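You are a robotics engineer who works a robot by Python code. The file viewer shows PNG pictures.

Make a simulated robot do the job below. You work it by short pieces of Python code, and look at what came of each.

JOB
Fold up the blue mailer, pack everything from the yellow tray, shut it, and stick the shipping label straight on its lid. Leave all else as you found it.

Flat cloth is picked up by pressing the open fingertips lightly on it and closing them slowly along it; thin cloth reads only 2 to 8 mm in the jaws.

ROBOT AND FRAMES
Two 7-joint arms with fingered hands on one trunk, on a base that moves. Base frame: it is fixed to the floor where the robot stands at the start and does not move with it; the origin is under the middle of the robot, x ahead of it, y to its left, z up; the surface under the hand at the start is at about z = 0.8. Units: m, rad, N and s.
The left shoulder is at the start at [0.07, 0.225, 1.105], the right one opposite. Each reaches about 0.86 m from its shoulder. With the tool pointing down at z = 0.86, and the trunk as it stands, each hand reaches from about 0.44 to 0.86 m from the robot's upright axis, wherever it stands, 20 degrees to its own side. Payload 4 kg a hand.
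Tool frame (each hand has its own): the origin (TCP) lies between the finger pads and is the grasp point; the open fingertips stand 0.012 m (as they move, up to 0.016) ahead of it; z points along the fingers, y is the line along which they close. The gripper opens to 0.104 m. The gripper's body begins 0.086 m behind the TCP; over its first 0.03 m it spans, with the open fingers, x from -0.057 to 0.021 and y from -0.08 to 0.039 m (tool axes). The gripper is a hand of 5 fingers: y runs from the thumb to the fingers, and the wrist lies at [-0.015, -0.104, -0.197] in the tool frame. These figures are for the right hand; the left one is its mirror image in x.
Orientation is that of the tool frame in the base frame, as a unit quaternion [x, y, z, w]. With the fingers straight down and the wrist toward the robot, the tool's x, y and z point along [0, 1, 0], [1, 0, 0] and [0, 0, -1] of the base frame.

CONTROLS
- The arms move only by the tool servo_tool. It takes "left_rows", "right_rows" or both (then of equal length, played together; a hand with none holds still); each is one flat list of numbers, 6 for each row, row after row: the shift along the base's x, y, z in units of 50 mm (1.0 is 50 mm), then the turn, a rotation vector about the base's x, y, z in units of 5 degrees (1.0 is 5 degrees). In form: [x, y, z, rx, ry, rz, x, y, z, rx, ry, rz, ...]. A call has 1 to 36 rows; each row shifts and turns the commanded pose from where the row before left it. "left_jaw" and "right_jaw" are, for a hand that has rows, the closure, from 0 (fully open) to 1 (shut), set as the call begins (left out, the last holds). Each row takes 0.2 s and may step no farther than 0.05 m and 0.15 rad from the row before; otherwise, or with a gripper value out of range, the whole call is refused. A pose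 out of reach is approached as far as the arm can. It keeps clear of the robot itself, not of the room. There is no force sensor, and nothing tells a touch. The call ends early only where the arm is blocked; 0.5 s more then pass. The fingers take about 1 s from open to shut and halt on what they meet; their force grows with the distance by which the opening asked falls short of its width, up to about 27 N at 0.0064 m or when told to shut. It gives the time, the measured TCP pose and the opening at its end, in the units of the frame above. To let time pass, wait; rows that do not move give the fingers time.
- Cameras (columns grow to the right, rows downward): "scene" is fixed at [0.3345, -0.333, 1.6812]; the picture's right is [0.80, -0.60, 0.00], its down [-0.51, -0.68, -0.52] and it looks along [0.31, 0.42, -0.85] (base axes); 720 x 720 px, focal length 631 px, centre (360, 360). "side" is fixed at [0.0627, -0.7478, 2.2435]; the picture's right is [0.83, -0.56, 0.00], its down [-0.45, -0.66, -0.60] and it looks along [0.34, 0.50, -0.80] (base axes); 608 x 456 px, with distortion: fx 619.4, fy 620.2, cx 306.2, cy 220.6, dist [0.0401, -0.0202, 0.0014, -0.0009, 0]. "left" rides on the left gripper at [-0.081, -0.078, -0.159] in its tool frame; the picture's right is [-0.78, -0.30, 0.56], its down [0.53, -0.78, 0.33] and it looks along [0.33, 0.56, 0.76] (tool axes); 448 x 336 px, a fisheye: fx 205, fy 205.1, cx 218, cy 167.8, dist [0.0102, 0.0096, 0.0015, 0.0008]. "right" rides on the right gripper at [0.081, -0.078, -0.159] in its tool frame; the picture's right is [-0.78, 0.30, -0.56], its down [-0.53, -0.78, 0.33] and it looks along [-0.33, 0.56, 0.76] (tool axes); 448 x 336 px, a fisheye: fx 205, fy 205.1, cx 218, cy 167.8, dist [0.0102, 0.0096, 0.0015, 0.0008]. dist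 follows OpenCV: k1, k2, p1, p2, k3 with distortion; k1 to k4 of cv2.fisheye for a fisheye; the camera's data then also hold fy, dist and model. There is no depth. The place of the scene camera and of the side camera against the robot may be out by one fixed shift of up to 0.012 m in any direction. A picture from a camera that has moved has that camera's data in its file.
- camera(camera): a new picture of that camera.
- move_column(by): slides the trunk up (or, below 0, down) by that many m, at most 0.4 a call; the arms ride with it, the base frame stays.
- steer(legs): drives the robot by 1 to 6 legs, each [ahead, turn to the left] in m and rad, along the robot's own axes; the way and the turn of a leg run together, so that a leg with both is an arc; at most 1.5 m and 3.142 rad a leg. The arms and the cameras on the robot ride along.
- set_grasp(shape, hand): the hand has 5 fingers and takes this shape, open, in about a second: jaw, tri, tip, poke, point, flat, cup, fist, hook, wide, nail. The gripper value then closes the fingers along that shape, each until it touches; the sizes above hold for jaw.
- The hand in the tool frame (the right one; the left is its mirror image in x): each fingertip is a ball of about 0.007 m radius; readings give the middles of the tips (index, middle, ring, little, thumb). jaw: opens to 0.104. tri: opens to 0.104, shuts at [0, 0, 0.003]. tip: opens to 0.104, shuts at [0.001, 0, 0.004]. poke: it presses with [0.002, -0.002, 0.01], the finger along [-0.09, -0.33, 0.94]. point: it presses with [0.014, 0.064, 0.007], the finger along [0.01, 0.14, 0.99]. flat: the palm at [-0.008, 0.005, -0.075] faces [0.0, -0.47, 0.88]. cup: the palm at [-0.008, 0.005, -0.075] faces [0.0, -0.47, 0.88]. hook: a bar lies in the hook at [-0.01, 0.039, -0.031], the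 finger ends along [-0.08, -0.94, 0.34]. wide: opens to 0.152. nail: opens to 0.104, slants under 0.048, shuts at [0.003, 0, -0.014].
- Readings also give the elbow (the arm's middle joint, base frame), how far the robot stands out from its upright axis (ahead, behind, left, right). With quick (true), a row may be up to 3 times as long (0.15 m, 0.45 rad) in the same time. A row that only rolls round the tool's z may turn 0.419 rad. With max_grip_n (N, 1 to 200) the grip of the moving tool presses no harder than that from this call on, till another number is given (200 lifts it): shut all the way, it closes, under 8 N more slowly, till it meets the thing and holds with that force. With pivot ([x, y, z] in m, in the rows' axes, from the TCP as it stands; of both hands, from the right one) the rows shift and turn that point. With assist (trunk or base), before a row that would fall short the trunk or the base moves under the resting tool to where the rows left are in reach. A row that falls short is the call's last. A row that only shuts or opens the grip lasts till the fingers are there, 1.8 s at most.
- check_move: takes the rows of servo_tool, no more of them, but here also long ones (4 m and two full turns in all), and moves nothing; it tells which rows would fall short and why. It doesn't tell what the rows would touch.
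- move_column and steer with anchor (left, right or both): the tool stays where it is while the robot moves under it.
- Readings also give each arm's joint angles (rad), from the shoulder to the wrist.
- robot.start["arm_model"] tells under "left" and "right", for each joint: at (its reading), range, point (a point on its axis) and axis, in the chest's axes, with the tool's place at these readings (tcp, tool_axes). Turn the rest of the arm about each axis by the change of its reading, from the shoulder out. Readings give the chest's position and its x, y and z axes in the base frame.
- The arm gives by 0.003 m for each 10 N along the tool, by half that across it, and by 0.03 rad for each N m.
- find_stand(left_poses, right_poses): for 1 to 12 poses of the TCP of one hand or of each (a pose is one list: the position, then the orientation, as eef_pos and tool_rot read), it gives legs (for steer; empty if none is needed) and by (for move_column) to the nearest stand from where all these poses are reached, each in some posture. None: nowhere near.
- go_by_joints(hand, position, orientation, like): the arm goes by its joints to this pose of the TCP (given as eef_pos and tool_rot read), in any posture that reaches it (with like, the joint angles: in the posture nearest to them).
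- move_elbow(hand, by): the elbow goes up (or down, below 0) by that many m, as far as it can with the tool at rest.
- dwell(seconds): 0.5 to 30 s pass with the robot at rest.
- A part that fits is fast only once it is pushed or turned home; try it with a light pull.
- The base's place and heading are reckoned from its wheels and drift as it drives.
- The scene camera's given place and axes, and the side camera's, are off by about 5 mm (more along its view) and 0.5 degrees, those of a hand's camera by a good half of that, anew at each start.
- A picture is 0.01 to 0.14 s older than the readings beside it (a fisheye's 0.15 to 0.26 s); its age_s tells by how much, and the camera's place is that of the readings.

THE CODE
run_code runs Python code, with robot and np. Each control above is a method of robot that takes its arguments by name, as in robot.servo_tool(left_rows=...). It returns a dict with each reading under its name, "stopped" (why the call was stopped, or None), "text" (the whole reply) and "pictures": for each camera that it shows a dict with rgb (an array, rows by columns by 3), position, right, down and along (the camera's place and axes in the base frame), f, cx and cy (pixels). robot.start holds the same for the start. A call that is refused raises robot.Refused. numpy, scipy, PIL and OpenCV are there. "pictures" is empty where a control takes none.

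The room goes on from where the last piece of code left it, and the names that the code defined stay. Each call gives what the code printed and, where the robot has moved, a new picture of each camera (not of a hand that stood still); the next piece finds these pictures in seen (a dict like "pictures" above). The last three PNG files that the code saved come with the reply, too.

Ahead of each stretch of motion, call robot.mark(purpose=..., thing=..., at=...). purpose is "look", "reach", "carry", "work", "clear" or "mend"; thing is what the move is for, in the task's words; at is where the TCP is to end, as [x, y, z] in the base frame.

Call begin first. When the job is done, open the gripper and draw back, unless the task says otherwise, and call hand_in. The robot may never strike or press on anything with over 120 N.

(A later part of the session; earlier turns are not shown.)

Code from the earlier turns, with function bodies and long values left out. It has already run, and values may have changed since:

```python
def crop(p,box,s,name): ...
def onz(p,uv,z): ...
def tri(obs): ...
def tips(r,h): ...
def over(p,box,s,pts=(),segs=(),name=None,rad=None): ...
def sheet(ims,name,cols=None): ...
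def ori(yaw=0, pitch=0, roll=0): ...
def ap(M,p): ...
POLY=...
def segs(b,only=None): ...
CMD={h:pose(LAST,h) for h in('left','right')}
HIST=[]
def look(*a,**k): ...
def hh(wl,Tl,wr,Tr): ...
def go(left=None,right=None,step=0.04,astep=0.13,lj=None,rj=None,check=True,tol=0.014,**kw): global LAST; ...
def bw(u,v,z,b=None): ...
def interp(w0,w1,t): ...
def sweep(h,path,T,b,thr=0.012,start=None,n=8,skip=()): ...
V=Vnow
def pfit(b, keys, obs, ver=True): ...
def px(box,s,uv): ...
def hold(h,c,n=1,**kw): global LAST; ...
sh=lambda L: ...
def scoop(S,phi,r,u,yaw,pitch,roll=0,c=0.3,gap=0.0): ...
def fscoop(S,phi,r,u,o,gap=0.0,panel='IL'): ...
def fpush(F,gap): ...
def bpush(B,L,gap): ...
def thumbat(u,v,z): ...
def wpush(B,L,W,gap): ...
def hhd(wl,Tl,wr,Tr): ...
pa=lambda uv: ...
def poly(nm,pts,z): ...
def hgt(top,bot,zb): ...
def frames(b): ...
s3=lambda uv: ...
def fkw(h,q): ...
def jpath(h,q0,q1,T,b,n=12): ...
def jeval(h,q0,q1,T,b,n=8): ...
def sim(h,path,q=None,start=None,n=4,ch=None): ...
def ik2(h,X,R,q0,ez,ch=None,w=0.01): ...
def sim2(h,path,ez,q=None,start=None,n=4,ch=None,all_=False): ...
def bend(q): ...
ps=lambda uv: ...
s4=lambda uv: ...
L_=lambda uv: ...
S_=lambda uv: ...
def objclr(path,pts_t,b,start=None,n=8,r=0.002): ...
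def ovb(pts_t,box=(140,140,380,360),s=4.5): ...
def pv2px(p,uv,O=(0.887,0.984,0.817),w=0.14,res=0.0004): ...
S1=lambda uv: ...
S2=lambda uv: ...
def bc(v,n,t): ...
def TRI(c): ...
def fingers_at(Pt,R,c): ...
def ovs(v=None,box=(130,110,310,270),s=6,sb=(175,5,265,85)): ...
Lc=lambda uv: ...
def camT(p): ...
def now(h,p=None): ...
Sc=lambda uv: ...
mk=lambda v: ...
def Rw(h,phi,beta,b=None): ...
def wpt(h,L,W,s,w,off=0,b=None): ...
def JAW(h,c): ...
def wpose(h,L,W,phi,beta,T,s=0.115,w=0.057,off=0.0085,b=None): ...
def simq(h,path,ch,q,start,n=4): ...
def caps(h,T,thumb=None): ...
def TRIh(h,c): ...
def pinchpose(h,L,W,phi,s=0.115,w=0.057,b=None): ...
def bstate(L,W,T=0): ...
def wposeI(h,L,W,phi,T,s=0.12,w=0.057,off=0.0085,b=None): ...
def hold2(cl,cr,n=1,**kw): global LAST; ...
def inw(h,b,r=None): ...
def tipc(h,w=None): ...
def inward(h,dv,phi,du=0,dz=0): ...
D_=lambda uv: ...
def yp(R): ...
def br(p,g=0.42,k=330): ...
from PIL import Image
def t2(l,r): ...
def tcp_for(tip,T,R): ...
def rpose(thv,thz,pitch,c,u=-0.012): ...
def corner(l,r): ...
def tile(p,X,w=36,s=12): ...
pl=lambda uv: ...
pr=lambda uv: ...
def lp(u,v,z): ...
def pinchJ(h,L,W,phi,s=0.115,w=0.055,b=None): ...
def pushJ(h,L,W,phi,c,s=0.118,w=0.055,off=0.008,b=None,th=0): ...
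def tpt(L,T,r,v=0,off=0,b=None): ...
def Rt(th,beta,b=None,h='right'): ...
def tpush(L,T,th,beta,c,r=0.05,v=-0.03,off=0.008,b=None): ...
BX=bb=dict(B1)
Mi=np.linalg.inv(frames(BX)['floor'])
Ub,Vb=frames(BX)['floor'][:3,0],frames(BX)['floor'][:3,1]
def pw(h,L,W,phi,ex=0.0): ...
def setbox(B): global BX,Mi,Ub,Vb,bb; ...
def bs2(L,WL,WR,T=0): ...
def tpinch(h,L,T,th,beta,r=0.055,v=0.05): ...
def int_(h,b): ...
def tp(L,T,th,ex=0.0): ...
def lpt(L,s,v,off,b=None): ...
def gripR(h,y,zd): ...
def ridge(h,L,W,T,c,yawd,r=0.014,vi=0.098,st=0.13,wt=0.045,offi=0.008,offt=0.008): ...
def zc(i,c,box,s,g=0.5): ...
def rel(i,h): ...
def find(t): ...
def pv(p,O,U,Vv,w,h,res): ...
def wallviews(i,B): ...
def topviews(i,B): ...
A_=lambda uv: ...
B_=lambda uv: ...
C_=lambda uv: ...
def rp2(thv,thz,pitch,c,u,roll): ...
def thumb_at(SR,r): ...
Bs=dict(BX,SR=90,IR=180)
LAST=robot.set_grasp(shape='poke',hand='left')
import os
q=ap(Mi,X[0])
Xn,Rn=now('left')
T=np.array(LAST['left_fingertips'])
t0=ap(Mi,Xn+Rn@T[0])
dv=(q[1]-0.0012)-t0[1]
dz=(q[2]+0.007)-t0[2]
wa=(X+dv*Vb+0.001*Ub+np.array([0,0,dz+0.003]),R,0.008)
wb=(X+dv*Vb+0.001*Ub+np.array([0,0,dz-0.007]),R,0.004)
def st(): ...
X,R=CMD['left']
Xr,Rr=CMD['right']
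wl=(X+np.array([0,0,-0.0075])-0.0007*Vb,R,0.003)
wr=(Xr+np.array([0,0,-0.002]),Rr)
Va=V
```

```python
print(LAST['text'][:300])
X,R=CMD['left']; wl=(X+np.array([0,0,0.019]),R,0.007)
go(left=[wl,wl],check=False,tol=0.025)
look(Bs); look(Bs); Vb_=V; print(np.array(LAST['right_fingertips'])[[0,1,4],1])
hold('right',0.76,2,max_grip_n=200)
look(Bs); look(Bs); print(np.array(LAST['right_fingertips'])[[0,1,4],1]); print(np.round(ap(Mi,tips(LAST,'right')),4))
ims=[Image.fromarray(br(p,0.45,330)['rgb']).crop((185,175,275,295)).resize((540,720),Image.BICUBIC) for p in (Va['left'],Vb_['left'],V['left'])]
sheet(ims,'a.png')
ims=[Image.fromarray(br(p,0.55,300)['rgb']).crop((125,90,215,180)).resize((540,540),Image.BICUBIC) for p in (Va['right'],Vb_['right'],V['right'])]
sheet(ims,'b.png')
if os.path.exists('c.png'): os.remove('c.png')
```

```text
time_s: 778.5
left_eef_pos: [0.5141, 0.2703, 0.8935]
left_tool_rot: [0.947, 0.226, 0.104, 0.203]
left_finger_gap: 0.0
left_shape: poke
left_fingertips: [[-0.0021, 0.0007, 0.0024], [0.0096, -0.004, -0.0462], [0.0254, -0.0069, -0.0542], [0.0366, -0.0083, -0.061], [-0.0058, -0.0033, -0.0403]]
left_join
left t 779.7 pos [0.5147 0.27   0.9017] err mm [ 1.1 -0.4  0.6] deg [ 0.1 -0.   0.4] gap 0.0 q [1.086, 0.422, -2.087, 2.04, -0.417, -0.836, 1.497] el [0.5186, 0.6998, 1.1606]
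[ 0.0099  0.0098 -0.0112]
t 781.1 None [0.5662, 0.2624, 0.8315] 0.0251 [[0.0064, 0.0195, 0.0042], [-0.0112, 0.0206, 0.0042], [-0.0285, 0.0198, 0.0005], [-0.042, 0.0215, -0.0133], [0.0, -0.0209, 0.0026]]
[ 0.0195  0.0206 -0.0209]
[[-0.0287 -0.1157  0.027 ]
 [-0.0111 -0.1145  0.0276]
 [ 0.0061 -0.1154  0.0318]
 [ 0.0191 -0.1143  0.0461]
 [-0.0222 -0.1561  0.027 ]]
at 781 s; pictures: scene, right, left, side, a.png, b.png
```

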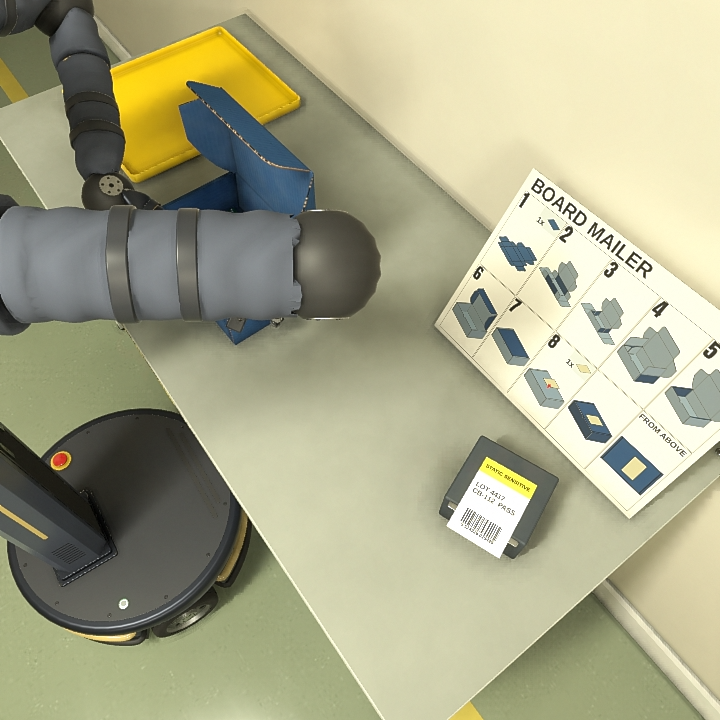

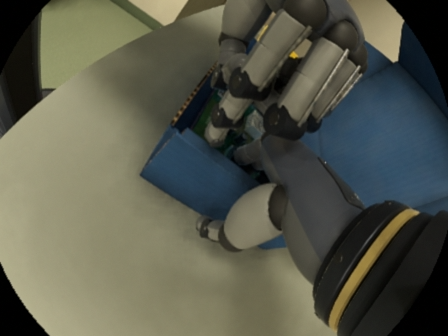

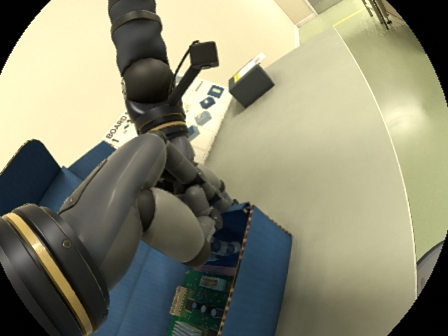

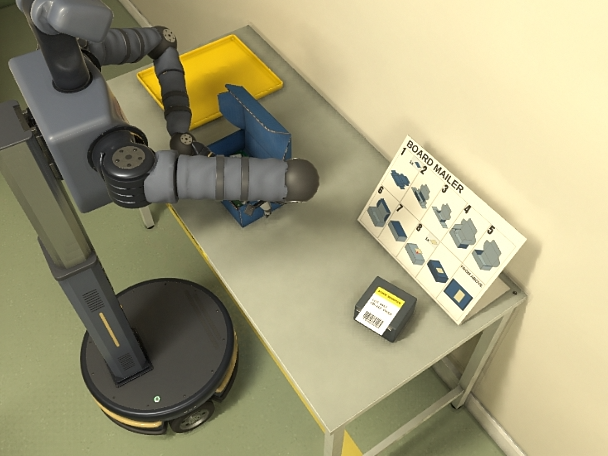

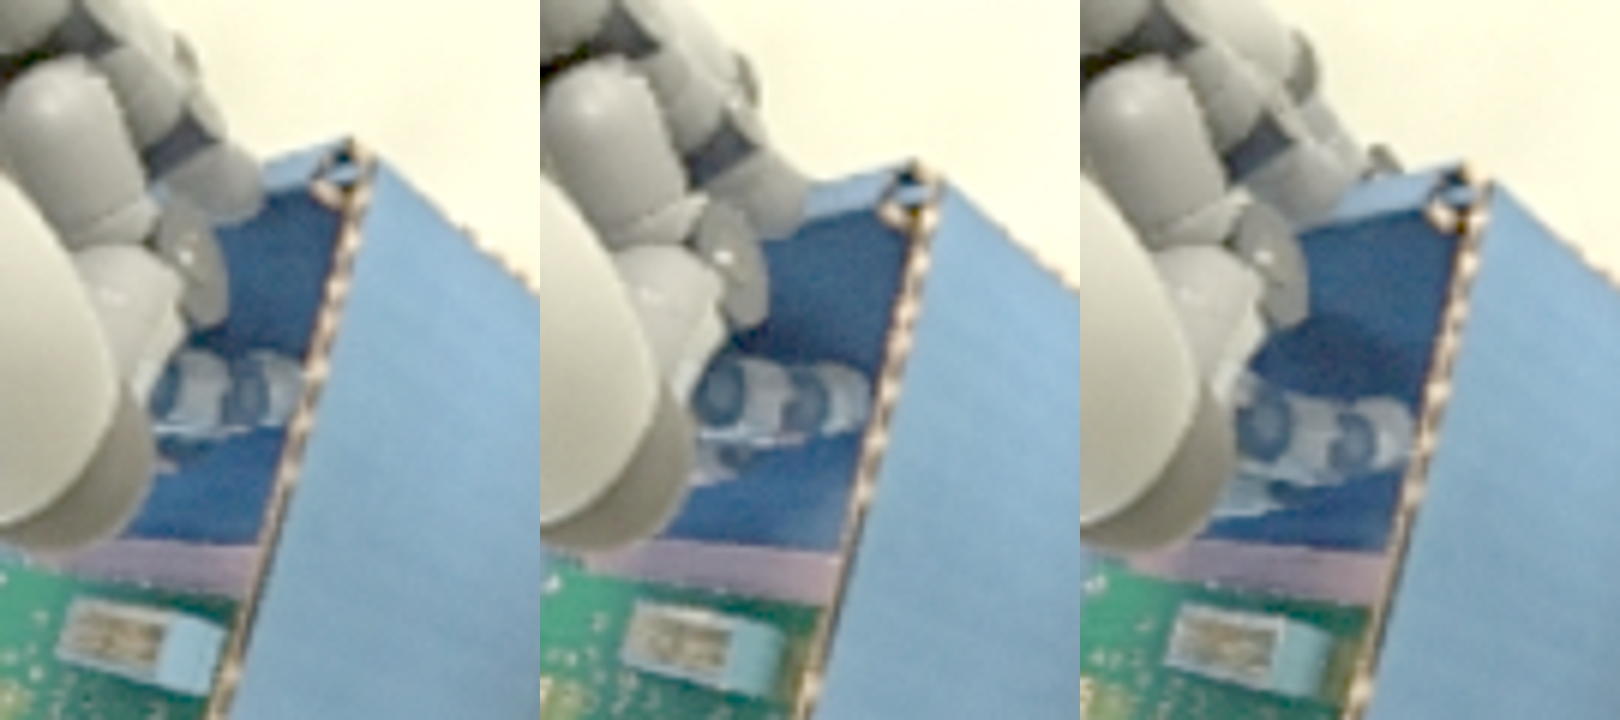

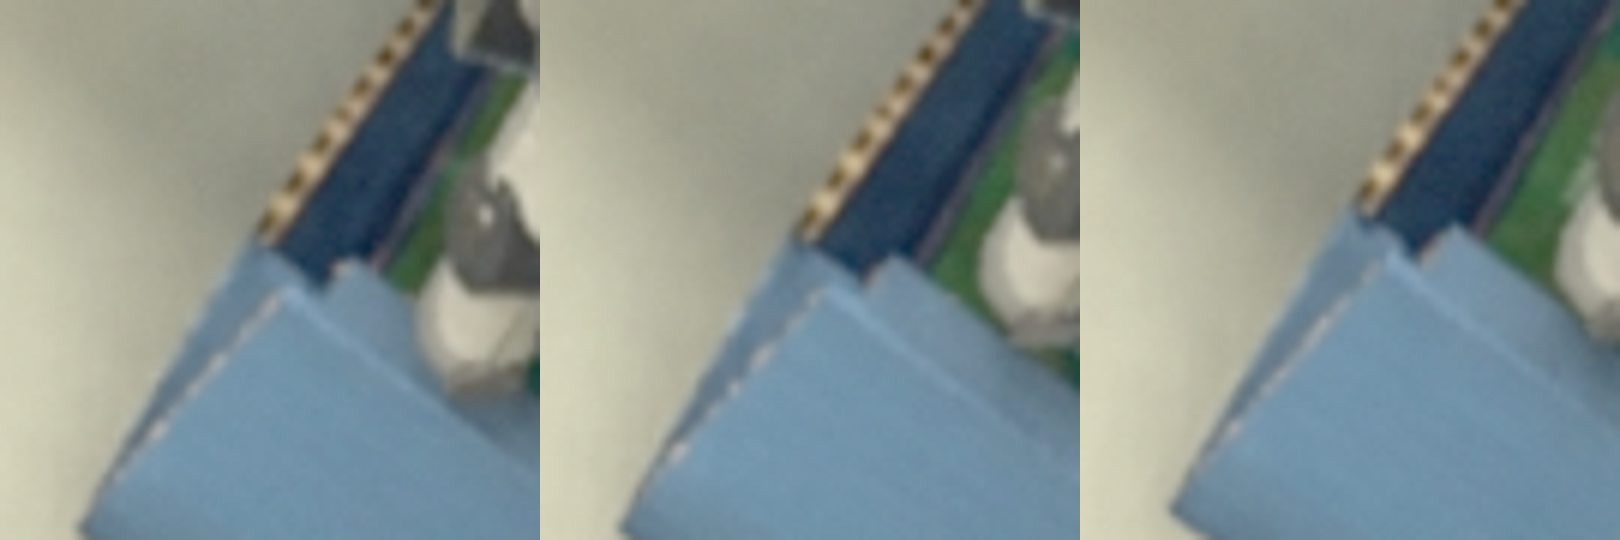

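```python
BX=dict(Bs); setbox(BX)
TP=np.array(LAST['left_fingertips']); TRn=np.array(LAST['right_fingertips'])
Rh=ori(-66,12,4); Xh=bw(0.003,0.060,0.829)-Rh@TP[0]
X,R=CMD['left']
a1=(X+np.array([-0.002,0.012,0.012]),R); a2=(bw(-0.045,-0.04,0.91),interp(CMD['left'],(Xh,Rh),0.55)[1]); a3=(Xh+np.array([0,0,0.022]),Rh)
Xe=bw(0.005,0.031,0.829)-Rh@TP[0]
sweep('left',[a1,a2,a3,(Xh,Rh),(Xe,Rh)],TP,BX,0.03)
XR_,RR_=CMD['right']; rr0=(XR_+0.005*Vb+np.array([0,0,0.004]),RR_); rr=(XR_+0.010*Vb-0.005*Ub+np.array([0,0,0.022]),RR_)
sweep('right',[rr0,rr],TRn,BX,0.03)
print([hh(w,TP,r_,TRn) for w,r_ in((a1,rr0),(interp(a1,a2,.5),rr),(a2,rr),(a3,rr),((Xe,Rh),rr))])
```

```text
l 0 [0.512 0.282 0.913] F:f0 19i@0.1 | EFR:f0 11i@0.1 | SR:f0 8i@0.1 | IR:f0 6o@0.1
l 1 [0.539 0.356 0.91 ] F:f0 28i@0.1 | SR:f0 29i@0.1 | IR:f0 25o@0.1
l 2 [0.582 0.46  0.855] WL:wrist 18i@1.0 | EFL:th 24i@1.0 | SL:th 24i@1.0 | IL:th 19o@1.0
l 3 [0.582 0.46  0.833] floor:f0 20i@1.0 | WL:wrist 18i@0.8 | EFL:th 15i@1.0 | EBL:th 22i@1.0 | SL:th 17i@1.0 | IL:th 11o@1.0 | table:f0 23@1.0
l 4 [0.586 0.431 0.833] floor:f0 20i@0.1 | WL:wrist 20i@0.1 | EFL:th 18i@0.1 | EBL:th 25i@0.1 | SL:th 21i@0.1 | IL:th 15o@0.1 | table:f0 23@0.1
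r 0 [0.565 0.269 0.836] floor:f0 20i@0.1 | WR:palm 12i@1.0 | EFR:f0 10i@0.1 | EBR:f2 10i@0.1 | SR:tht 7o@1.0 | IR:f0 7o@0.1 | table:f0 23@0.1
r 1 [0.56  0.273 0.854] floor:f0 26i@0.1 | WR:palm 10i@0.6 | EFR:tht 5o@1.0 | EBR:f2 15i@0.1 | SR:tht 2o@1.0 | IR:tht 8i@1.0 | table:f0 29@0.1
['f1-palm 20', 'f1-palm 3', 'f1-palm 21', 'f1-f1 105', 'palm-f1 71']
at 781 s; pictures: none, as the robot has not moved
```

```python
a1=(X+np.array([-0.006,0.014,0.011]),R); a2=(bw(-0.05,-0.04,0.908),interp(CMD['left'],(Xh,Rh),0.5)[1])
print([hh(interp(a1,a2,t),TP,CMD['right'],TRn) for t in (0,.25,.5,.75,1)])
rr=(XR_+0.009*Vb-0.005*Ub+np.array([0,0,0.022]),RR_)
robot.mark(purpose='mend',thing='circuit board, back to the middle of the mailer',at=[float(x) for x in Xe])
go(left=[a1,a2,a3],right=[CMD['right'],rr0,rr],step=0.035)
look(BX); look(BX)
over(br(V['left'],0.6,290),(120,0,380,336),4,np.vstack([tips(LAST,'left'),tips(LAST,'right')]),segs(BX,['F','B','floor','L']),'a.png',rad=.007)
over(br(V['right'],0.6,290),(100,20,360,280),4.5,np.vstack([tips(LAST,'left'),tips(LAST,'right')]),segs(BX,['F','B','floor','L']),'b.png',rad=.007)
print(np.round(ap(Mi,tips(LAST,'right')),4)); print(np.round(ap(Mi,tips(LAST,'left')),4))
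```

```text
['f0-palm 24', 'f0-palm 19', 'f0-palm 22', 'f0-palm 32', 'f1-palm 43']
8 rows: every row is in reach
left t 783.7 pos [0.582  0.4637 0.8543] err mm [-0.5  3.5 -0.7] deg [ 0.2 -0.2  0.5] gap 0.0 q [1.281, 0.85, -2.222, 1.929, -0.401, -0.257, 1.485] el [0.471, 0.821, 1.2328]
right t 783.7 pos [0.5597 0.2723 0.8538] err mm [-0.2 -0.1 -0.6] deg [0.1 0.2 0.3] gap 0.0252 q [1.567, 0.504, -2.496, 1.761, -0.206, 0.164, 1.278] el [0.5099, -0.0198, 1.2911]
[[-0.0347 -0.1055  0.0493]
 [-0.0171 -0.1043  0.0499]
 [ 0.0001 -0.1052  0.0541]
 [ 0.0131 -0.104   0.0684]
 [-0.0281 -0.1459  0.0493]]
[[ 0.0027  0.0635  0.0493]
 [ 0.0049  0.0796  0.0983]
 [ 0.0174  0.0894  0.1067]
 [ 0.0263  0.0959  0.1139]
 [-0.0083  0.0724  0.0915]]
at 784 s; pictures: scene, right, left, side, c.png, a.png, b.png
```

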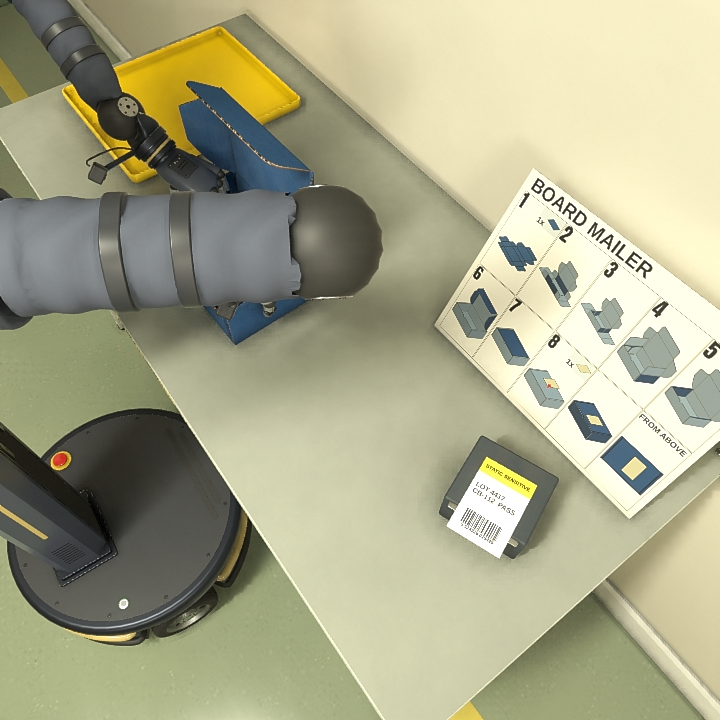

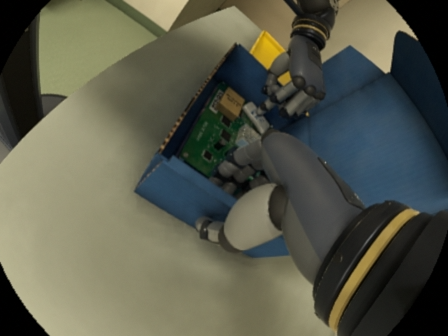

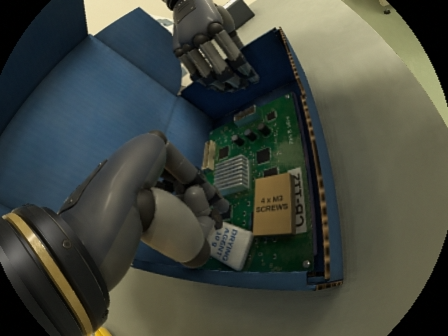

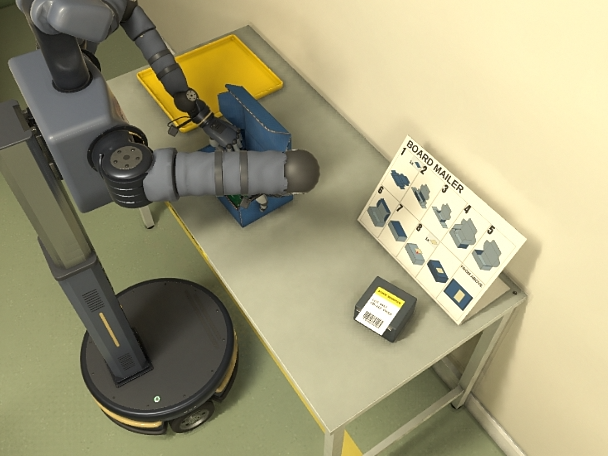

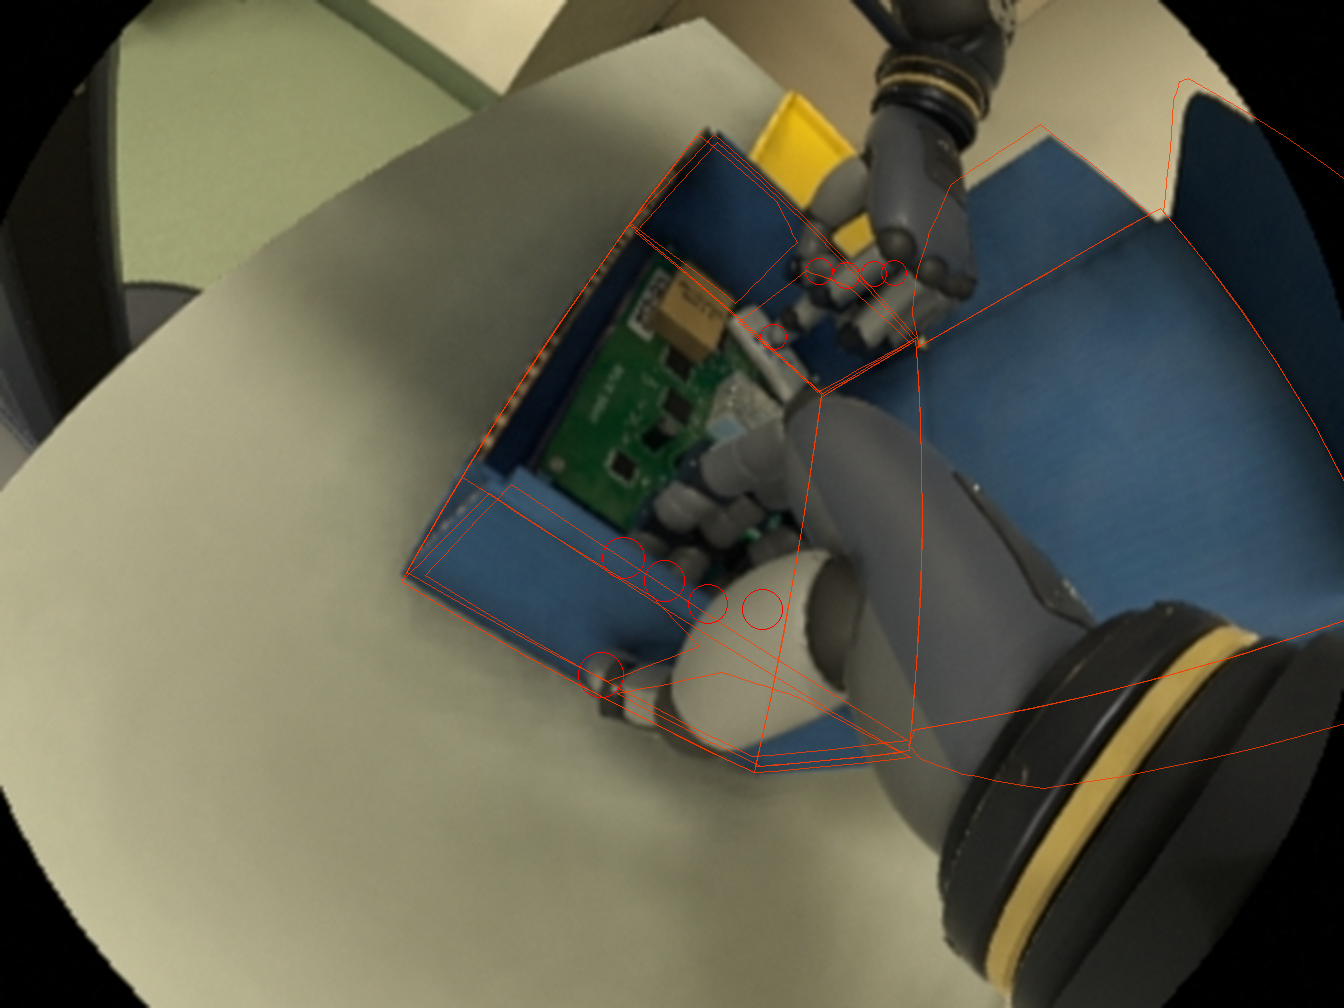

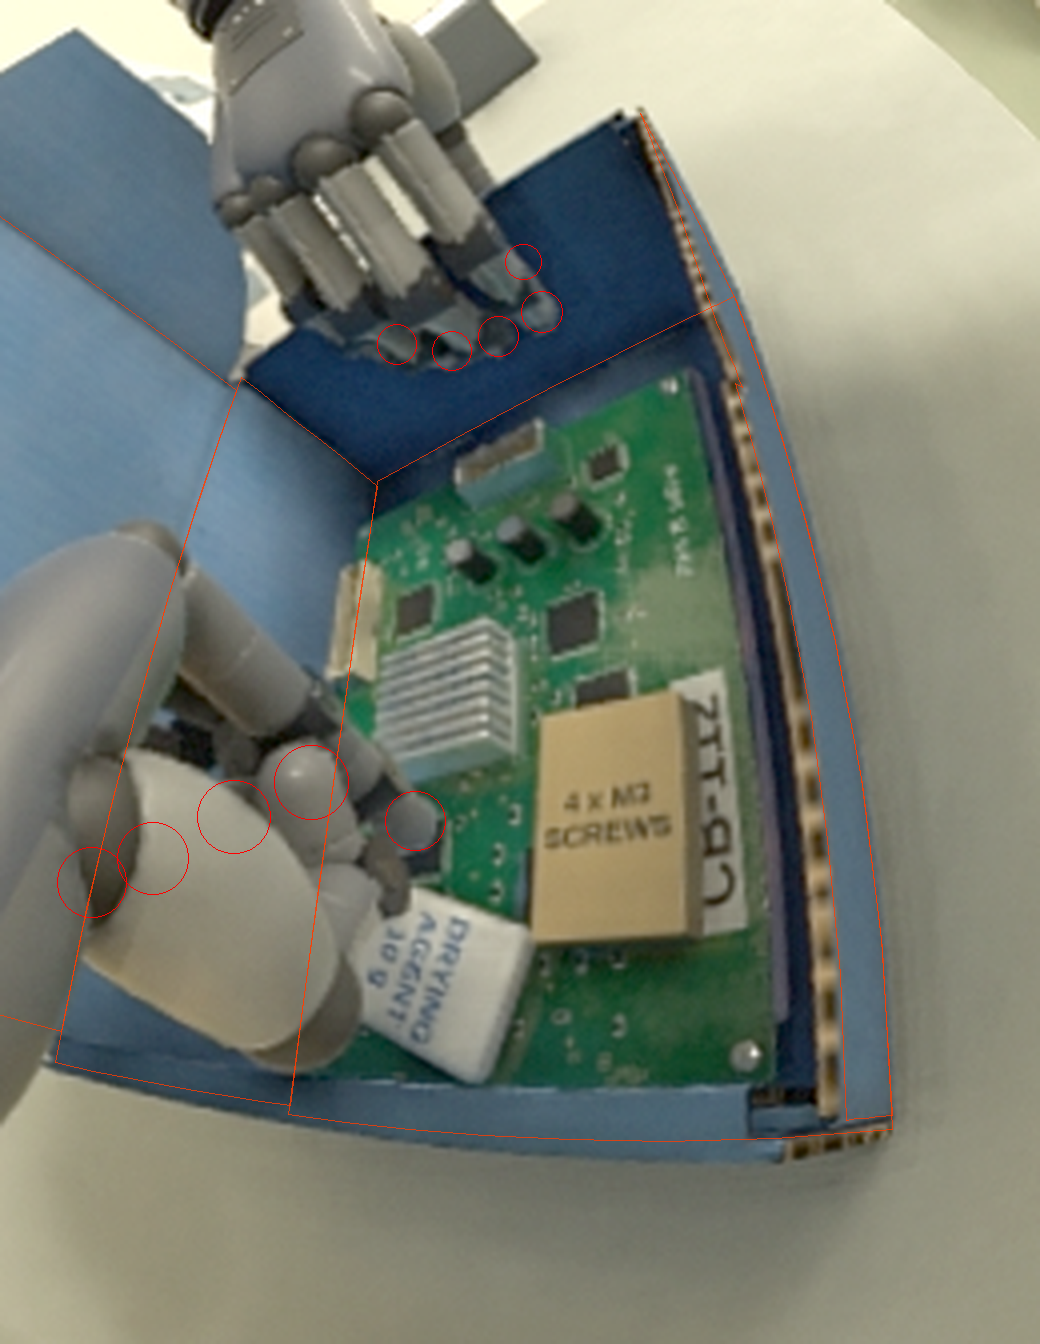

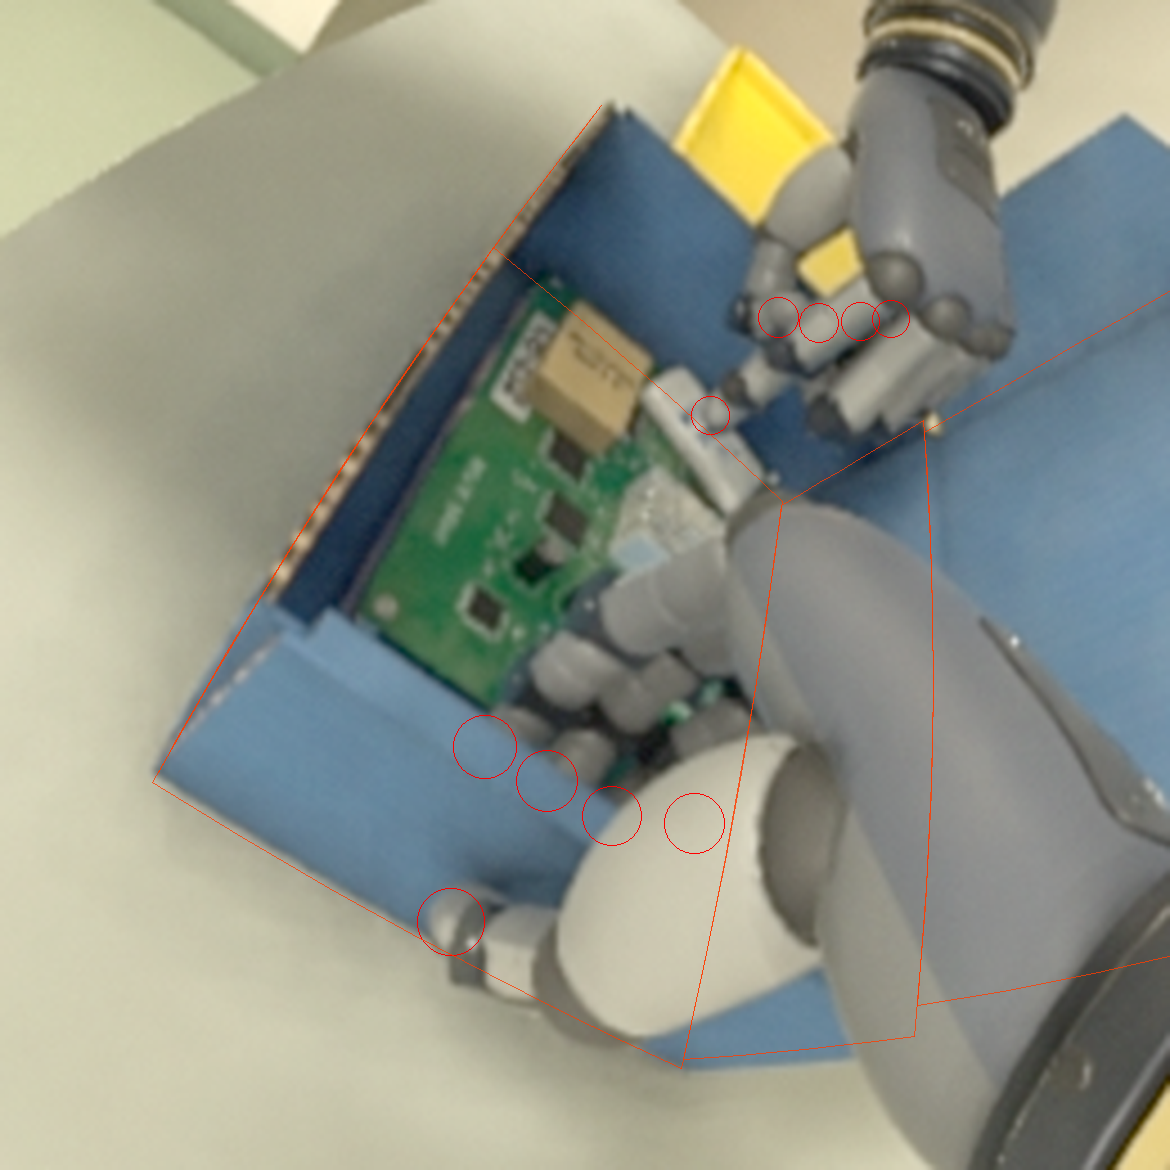

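```python
pl=lambda uv:px((120,0),4,uv); pr=lambda uv:px((100,20),4.5,uv)
obs=[('right','floor',(-0.0905,-0.1355),pr((158,772))),('right','F',(-0.082,-0.130),pr((272,590))),('right','F',(-0.082,0.130),pr((610,104))),('right','L',(0.001,0.124),pr((932,428))),
     ('left','F',(-0.082,-0.130),pl((640,110))),('left','F',(-0.082,0.130),pl((828,1118))),('left','floor',(-0.0905,0.1355),pl((892,1128))),('left','L',(0.001,-0.124),pl((238,382)))]
b2=pfit(BX,['x','y','yaw','F'],obs); print(b2)
BX=dict(b2); setbox(BX)
for n,l,r in [('hs front right top',(488,620),(612,545)),('hs front left top',(497,745),(655,468)),('hole FR',(672,385),(385,607)),('des FL top',(482,1080),(680,367)),('des FR top',(530,930),(643,392))]:
    X,e=tri([(V['left'],pl(l)),(V['right'],pr(r))]); print(n,np.round(ap(Mi,X),4),np.round(e,1).tolist())
for n,l,z in [('hole FL',(747,1055),0.819),('des right edge',(420,888),0.829),('hs left back',(385,765),0.833),('board FR corner',(688,370),0.819),('board BR',(360,528),0.819)]:
    print(n,np.round(ap(Mi,onz(V['left'],pl(l),z)),4))
print(np.round(ap(Mi,tips(LAST,'right')),4)); print(np.round(ap(Mi,tips(LAST,'left')),4))
```

```text
{'x': 0.5816, 'y': 0.3997, 'yaw': 2.6249, 'F': 85.5884} [-2.2  1.2 -2.8  3.5 -0.8  1.1 -1.   0.6 -0.   1.8  0.   1.   0.1  3.5 -0.5  1.3]
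{'x': 0.5815746741929144, 'y': 0.3996773531019666, 'yaw': 2.6249152628153065, 'z': 0.801, 'F': 85.58838631048313, 'B': 89.67599761092748, 'L': -0.53924422853555, 'T': 57, 'WR': 51.77564064621507, 'WL': 54.744213028978656, 'EFR': 90, 'EFL': 92, 'EBR': 90, 'EBL': 95, 'SR': 90, 'SL': 91, 'IR': 180, 'IL': 180, 'tilt': 0, 'rx': 0, 'ry': 0}
hs front right top [-0.0054 -0.0028  0.0303] [[3.0, -0.2], [2.3, 0.4]]
hs front left top [-0.0055  0.0374  0.0322] [[-1.7, 0.0], [-1.1, -0.2]]
hole FR [-0.064  -0.0724  0.0243] [[-0.8, 0.2], [-0.8, -0.4]]
des FL top [-0.0013  0.12    0.0225] [[-1.0, 0.0], [-0.5, -0.1]]
des FR top [-0.0136  0.0844  0.0235] [[-0.3, 0.0], [-0.1, -0.0]]
hole FL [-0.0644  0.1157  0.018 ]
des right edge [0.0178 0.0713 0.028 ]
hs left back [0.0318 0.0344 0.032 ]
board FR corner [-0.0694 -0.0837  0.018 ]
board BR [ 0.076  -0.0862  0.018 ]
[[-0.0342 -0.1066  0.0493]
 [-0.0166 -0.1053  0.0499]
 [ 0.0006 -0.1061  0.0541]
 [ 0.0136 -0.1049  0.0684]
 [-0.0273 -0.147   0.0493]]
[[ 0.0022  0.0626  0.0493]
 [ 0.0042  0.0787  0.0983]
 [ 0.0166  0.0885  0.1067]
 [ 0.0255  0.0951  0.1139]
 [-0.009   0.0714  0.0915]]
at 784 s; pictures: none, as the robot has not moved
```

```python
R=CMD['left'][1]; ti=np.array(TP)[0]
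def lp(u,v,z): return (tcp_for(bw(u,v,z),ti,R),R)
path=[lp(0.005,0.056,0.829)+(0.015,),lp(0.007,0.044,0.829)+(0.008,),lp(0.009,0.0255,0.829)+(0.006,)]
robot.mark(purpose='mend',thing='circuit board, back to the middle of the mailer',at=[float(x) for x in path[-1][0]])
go(left=path)
print(np.round(ap(Mi,tips(LAST,'left')[0]),4))
look(BX); look(BX)
over(br(V['left'],0.6,290),(120,0,380,336),4,np.vstack([tips(LAST,'left'),tips(LAST,'right')]),segs(BX,['F','B','floor','L']),'a.png',rad=.007)
over(br(V['right'],0.6,290),(100,20,360,280),4.5,np.vstack([tips(LAST,'left'),tips(LAST,'right')]),segs(BX,['F','B','floor','L']),'b.png',rad=.007)
if os.path.exists('c.png'): os.remove('c.png')
```

```text
8 rows: every row is in reach
left t 785.6 pos [0.5899 0.4266 0.8335] err mm [-0.6 -0.4  0.5] deg [ 0.2 -0.2  0.5] gap 0.0 q [1.239, 0.717, -2.203, 1.841, -0.394, -0.302, 1.529] el [0.4958, 0.7827, 1.2148]
[0.0084 0.0252 0.0285]
at 786 s; pictures: scene, left, side, a.png, b.png
```

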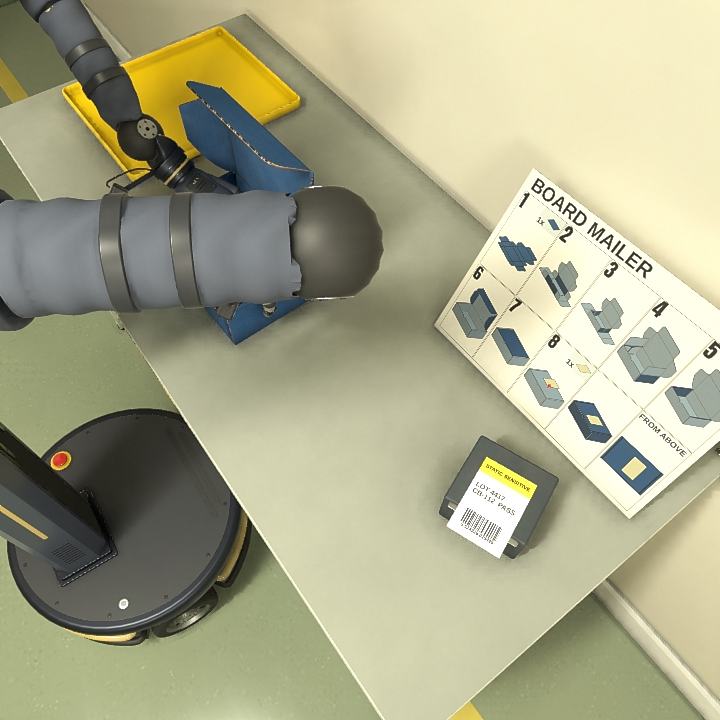

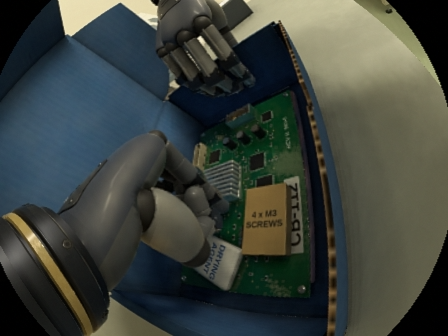

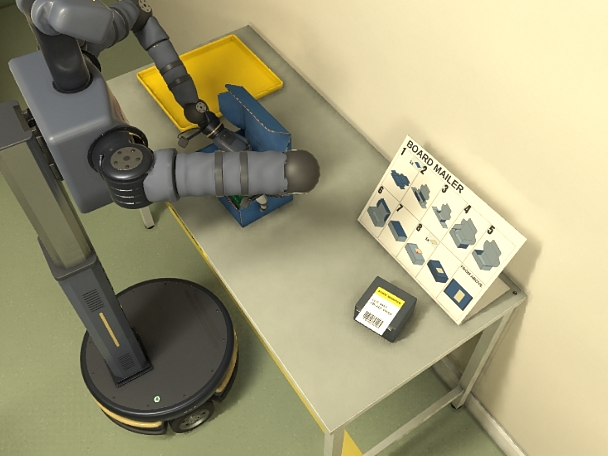

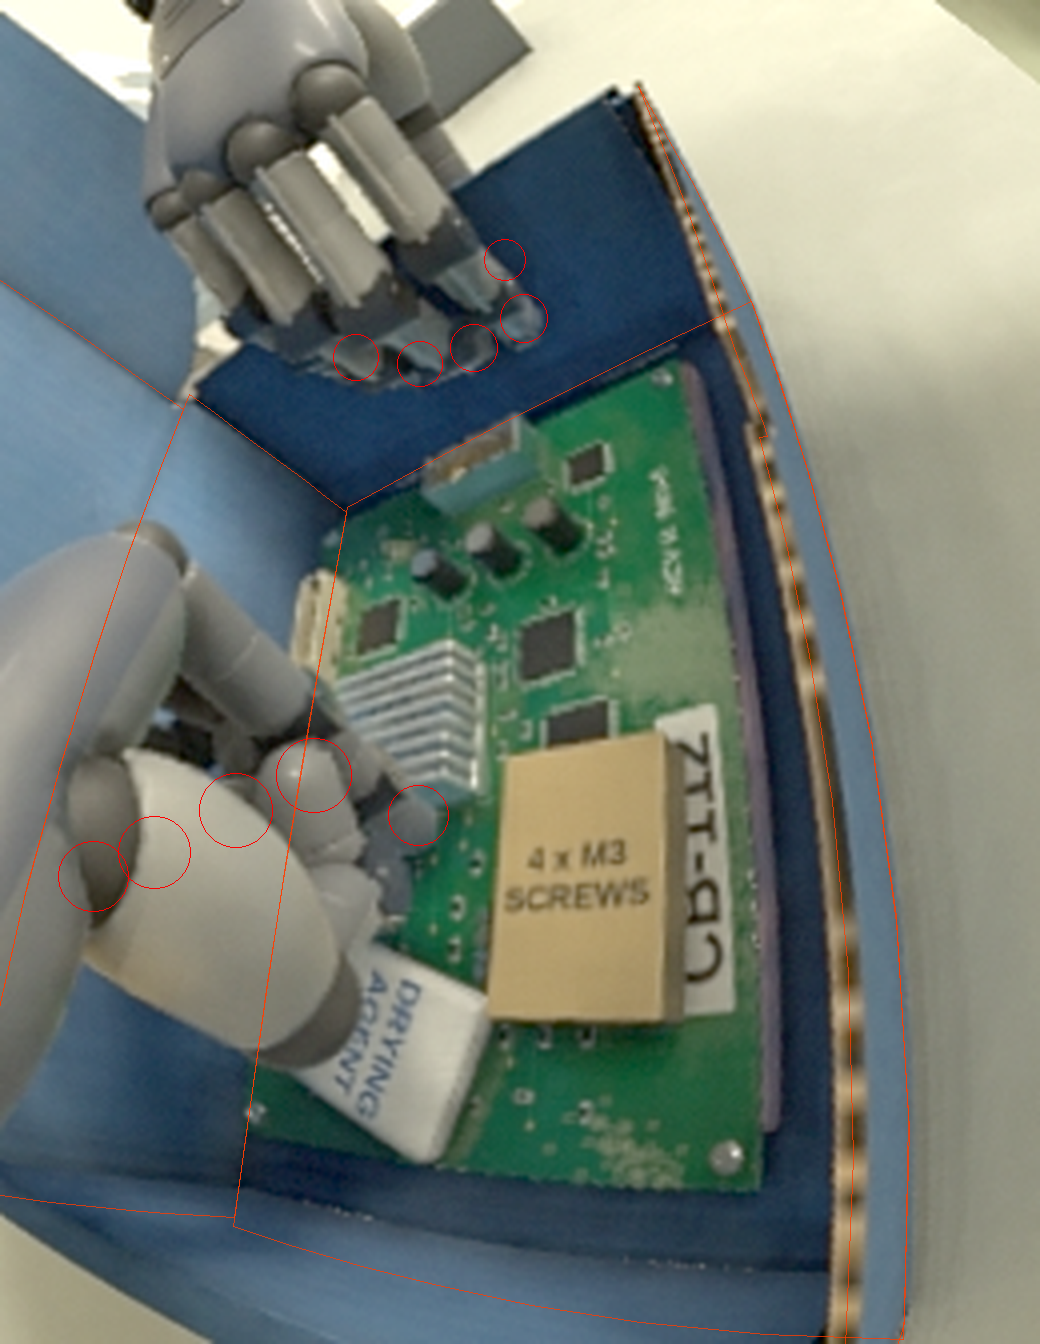

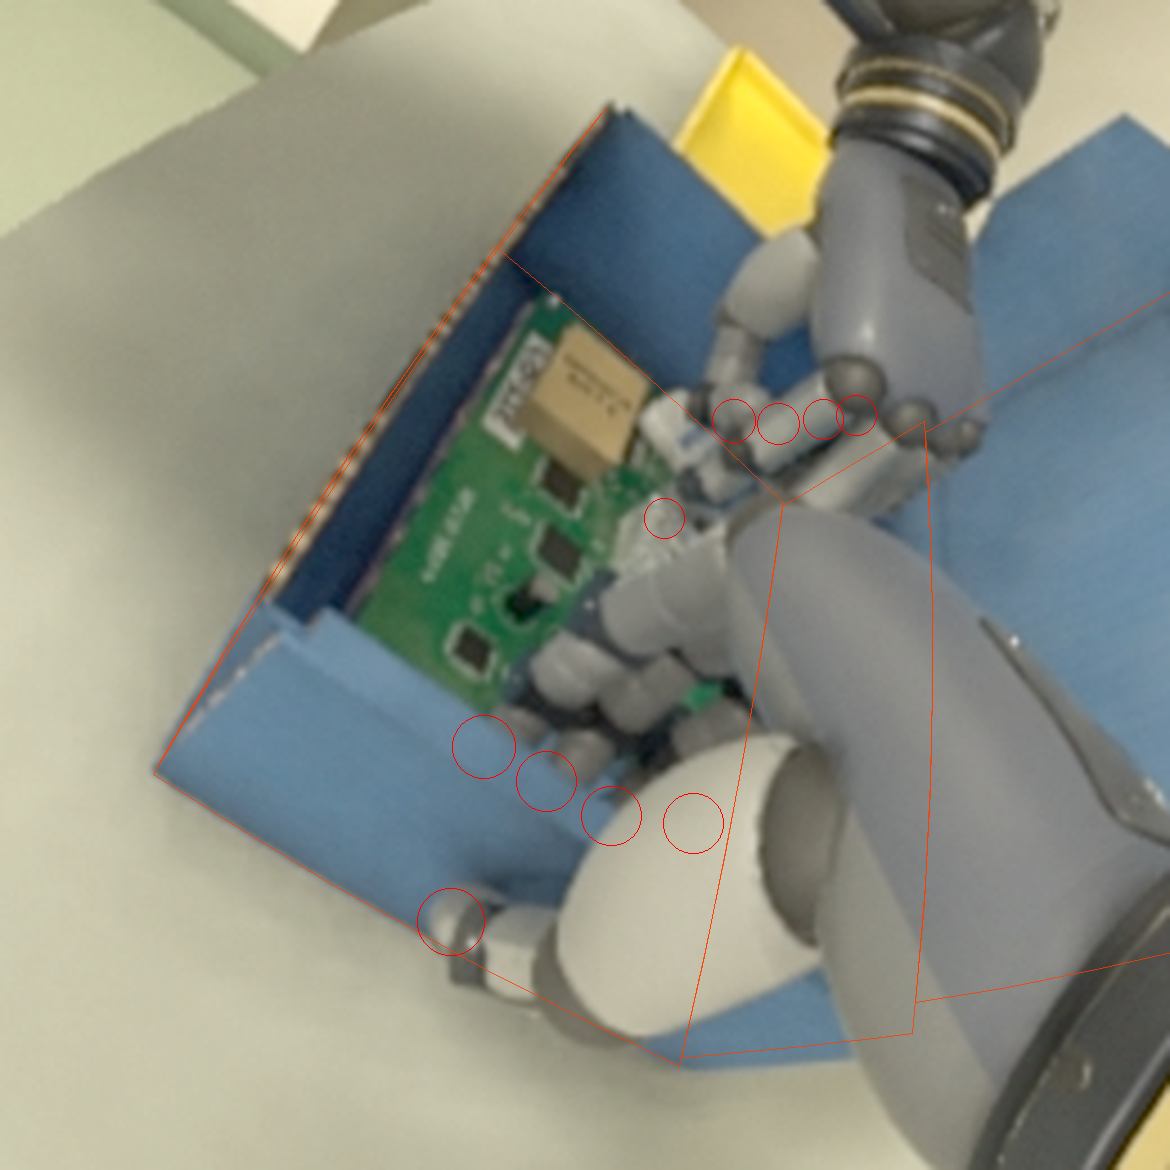

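```python
for n,l,z in [('board FL',(760,1188),0.819),('board BL',(245,1135),0.819),('board FR corner',(682,360),0.819),('board BR',(322,530),0.819),('foam FL',(778,1130),0.816),('foam FR',(700,365),0.816),('left inner wall foot',(760,1270),0.803),('des',(430,1162),0.826)]:
    print(n,np.round(ap(Mi,onz(V['left'],pl(l),z)),4))
print(POLY)
```

```text
board FL [-0.0669  0.1043  0.018 ]
board BL [0.0674 0.1043 0.018 ]
board FR corner [-0.0672 -0.0978  0.018 ]
board BR [ 0.0798 -0.1044  0.018 ]
foam FL [-0.069   0.0944  0.015 ]
foam FR [-0.0712 -0.0961  0.015 ]
left inner wall foot [-0.0627  0.1214  0.002 ]
des [-0.0013  0.1026  0.025 ]
{'floor': [(-0.0896, -0.1345), (0.0896, -0.1345), (0.0896, 0.1345), (-0.0896, 0.1345)], 'F': [(0, -0.1315), (-0.082, -0.1315), (-0.082, -0.01), (-0.072, 0), (-0.082, 0.01), (-0.082, 0.1315), (0, 0.1315)], 'B': [(0, -0.1315), (0.0833, -0.1315), (0.0833, 0.1315), (0, 0.1315)], 'L': [(0, -0.123), (0.1764, -0.123), (0.1764, 0.123), (0, 0.123)], 'T': [(0, -0.1187), (0.062, -0.1187), (0.073, -0.113), (0.077, -0.103), (0.077, 0.103), (0.073, 0.113), (0.062, 0.1187), (0, 0.1187)], 'WR': [(0.002, 0), (0.009, -0.02), (0.024, -0.039), (0.046, -0.057), (0.075, -0.075), (0.143, -0.075), (0.169, 0)], 'EFR': [(-0.003, 0), (-0.003, -0.085), (-0.064, -0.085), (-0.076, -0.06), (-0.079, 0)], 'EBR': [(0.003, 0), (0.003, -0.085), (0.064, -0.085), (0.076, -0.06), (0.079, 0)], 'SR': [(-0.0896, 0), (-0.0896, -0.0845), (0.0896, -0.0845), (0.0896, 0)], 'IR': [(-0.086, 0), (-0.0835, -0.082), (0.0835, -0.082), (0.086, 0)], 'WL': [(0.002, 0), (0.009, 0.02), (0.024, 0.039), (0.046, 0.057), (0.075, 0.075), (0.143, 0.075), (0.169, 0)], 'EFL': [(-0.003, 0), (-0.003, 0.085), (-0.064, 0.085), (-0.076, 0.06), (-0.079, 0)], 'EBL': [(0.003, 0), (0.003, 0.085), (0.064, 0.085),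 (0.076, 0.06), (0.079, 0)], 'SL': [(-0.0896, 0), (-0.0896, 0.0845), (0.0896, 0.0845), (0.0896, 0)], 'IL': [(-0.086, 0), (-0.0835, 0.082), (0.0835, 0.082), (0.086, 0)]}
at 786 s; pictures: none, as the robot has not moved
```

```python
Vp=HIST[-3][1]
crop(br(V['left'],0.5,310),(255,10,305,60),18,'a.png'); crop(br(V['right'],0.55,300),(145,135,195,185),18,'b.png')
sheet([Image.fromarray(br(Vp['left'],0.5,310)['rgb']).crop((290,255,350,305)).resize((900,750),Image.BICUBIC),Image.fromarray(br(V['right'],0.5,310)['rgb']).crop((215,25,265,75)).resize((750,750),Image.BICUBIC)],'c.png')
```

```text
at 786 s; pictures: a.png, b.png, c.png
```

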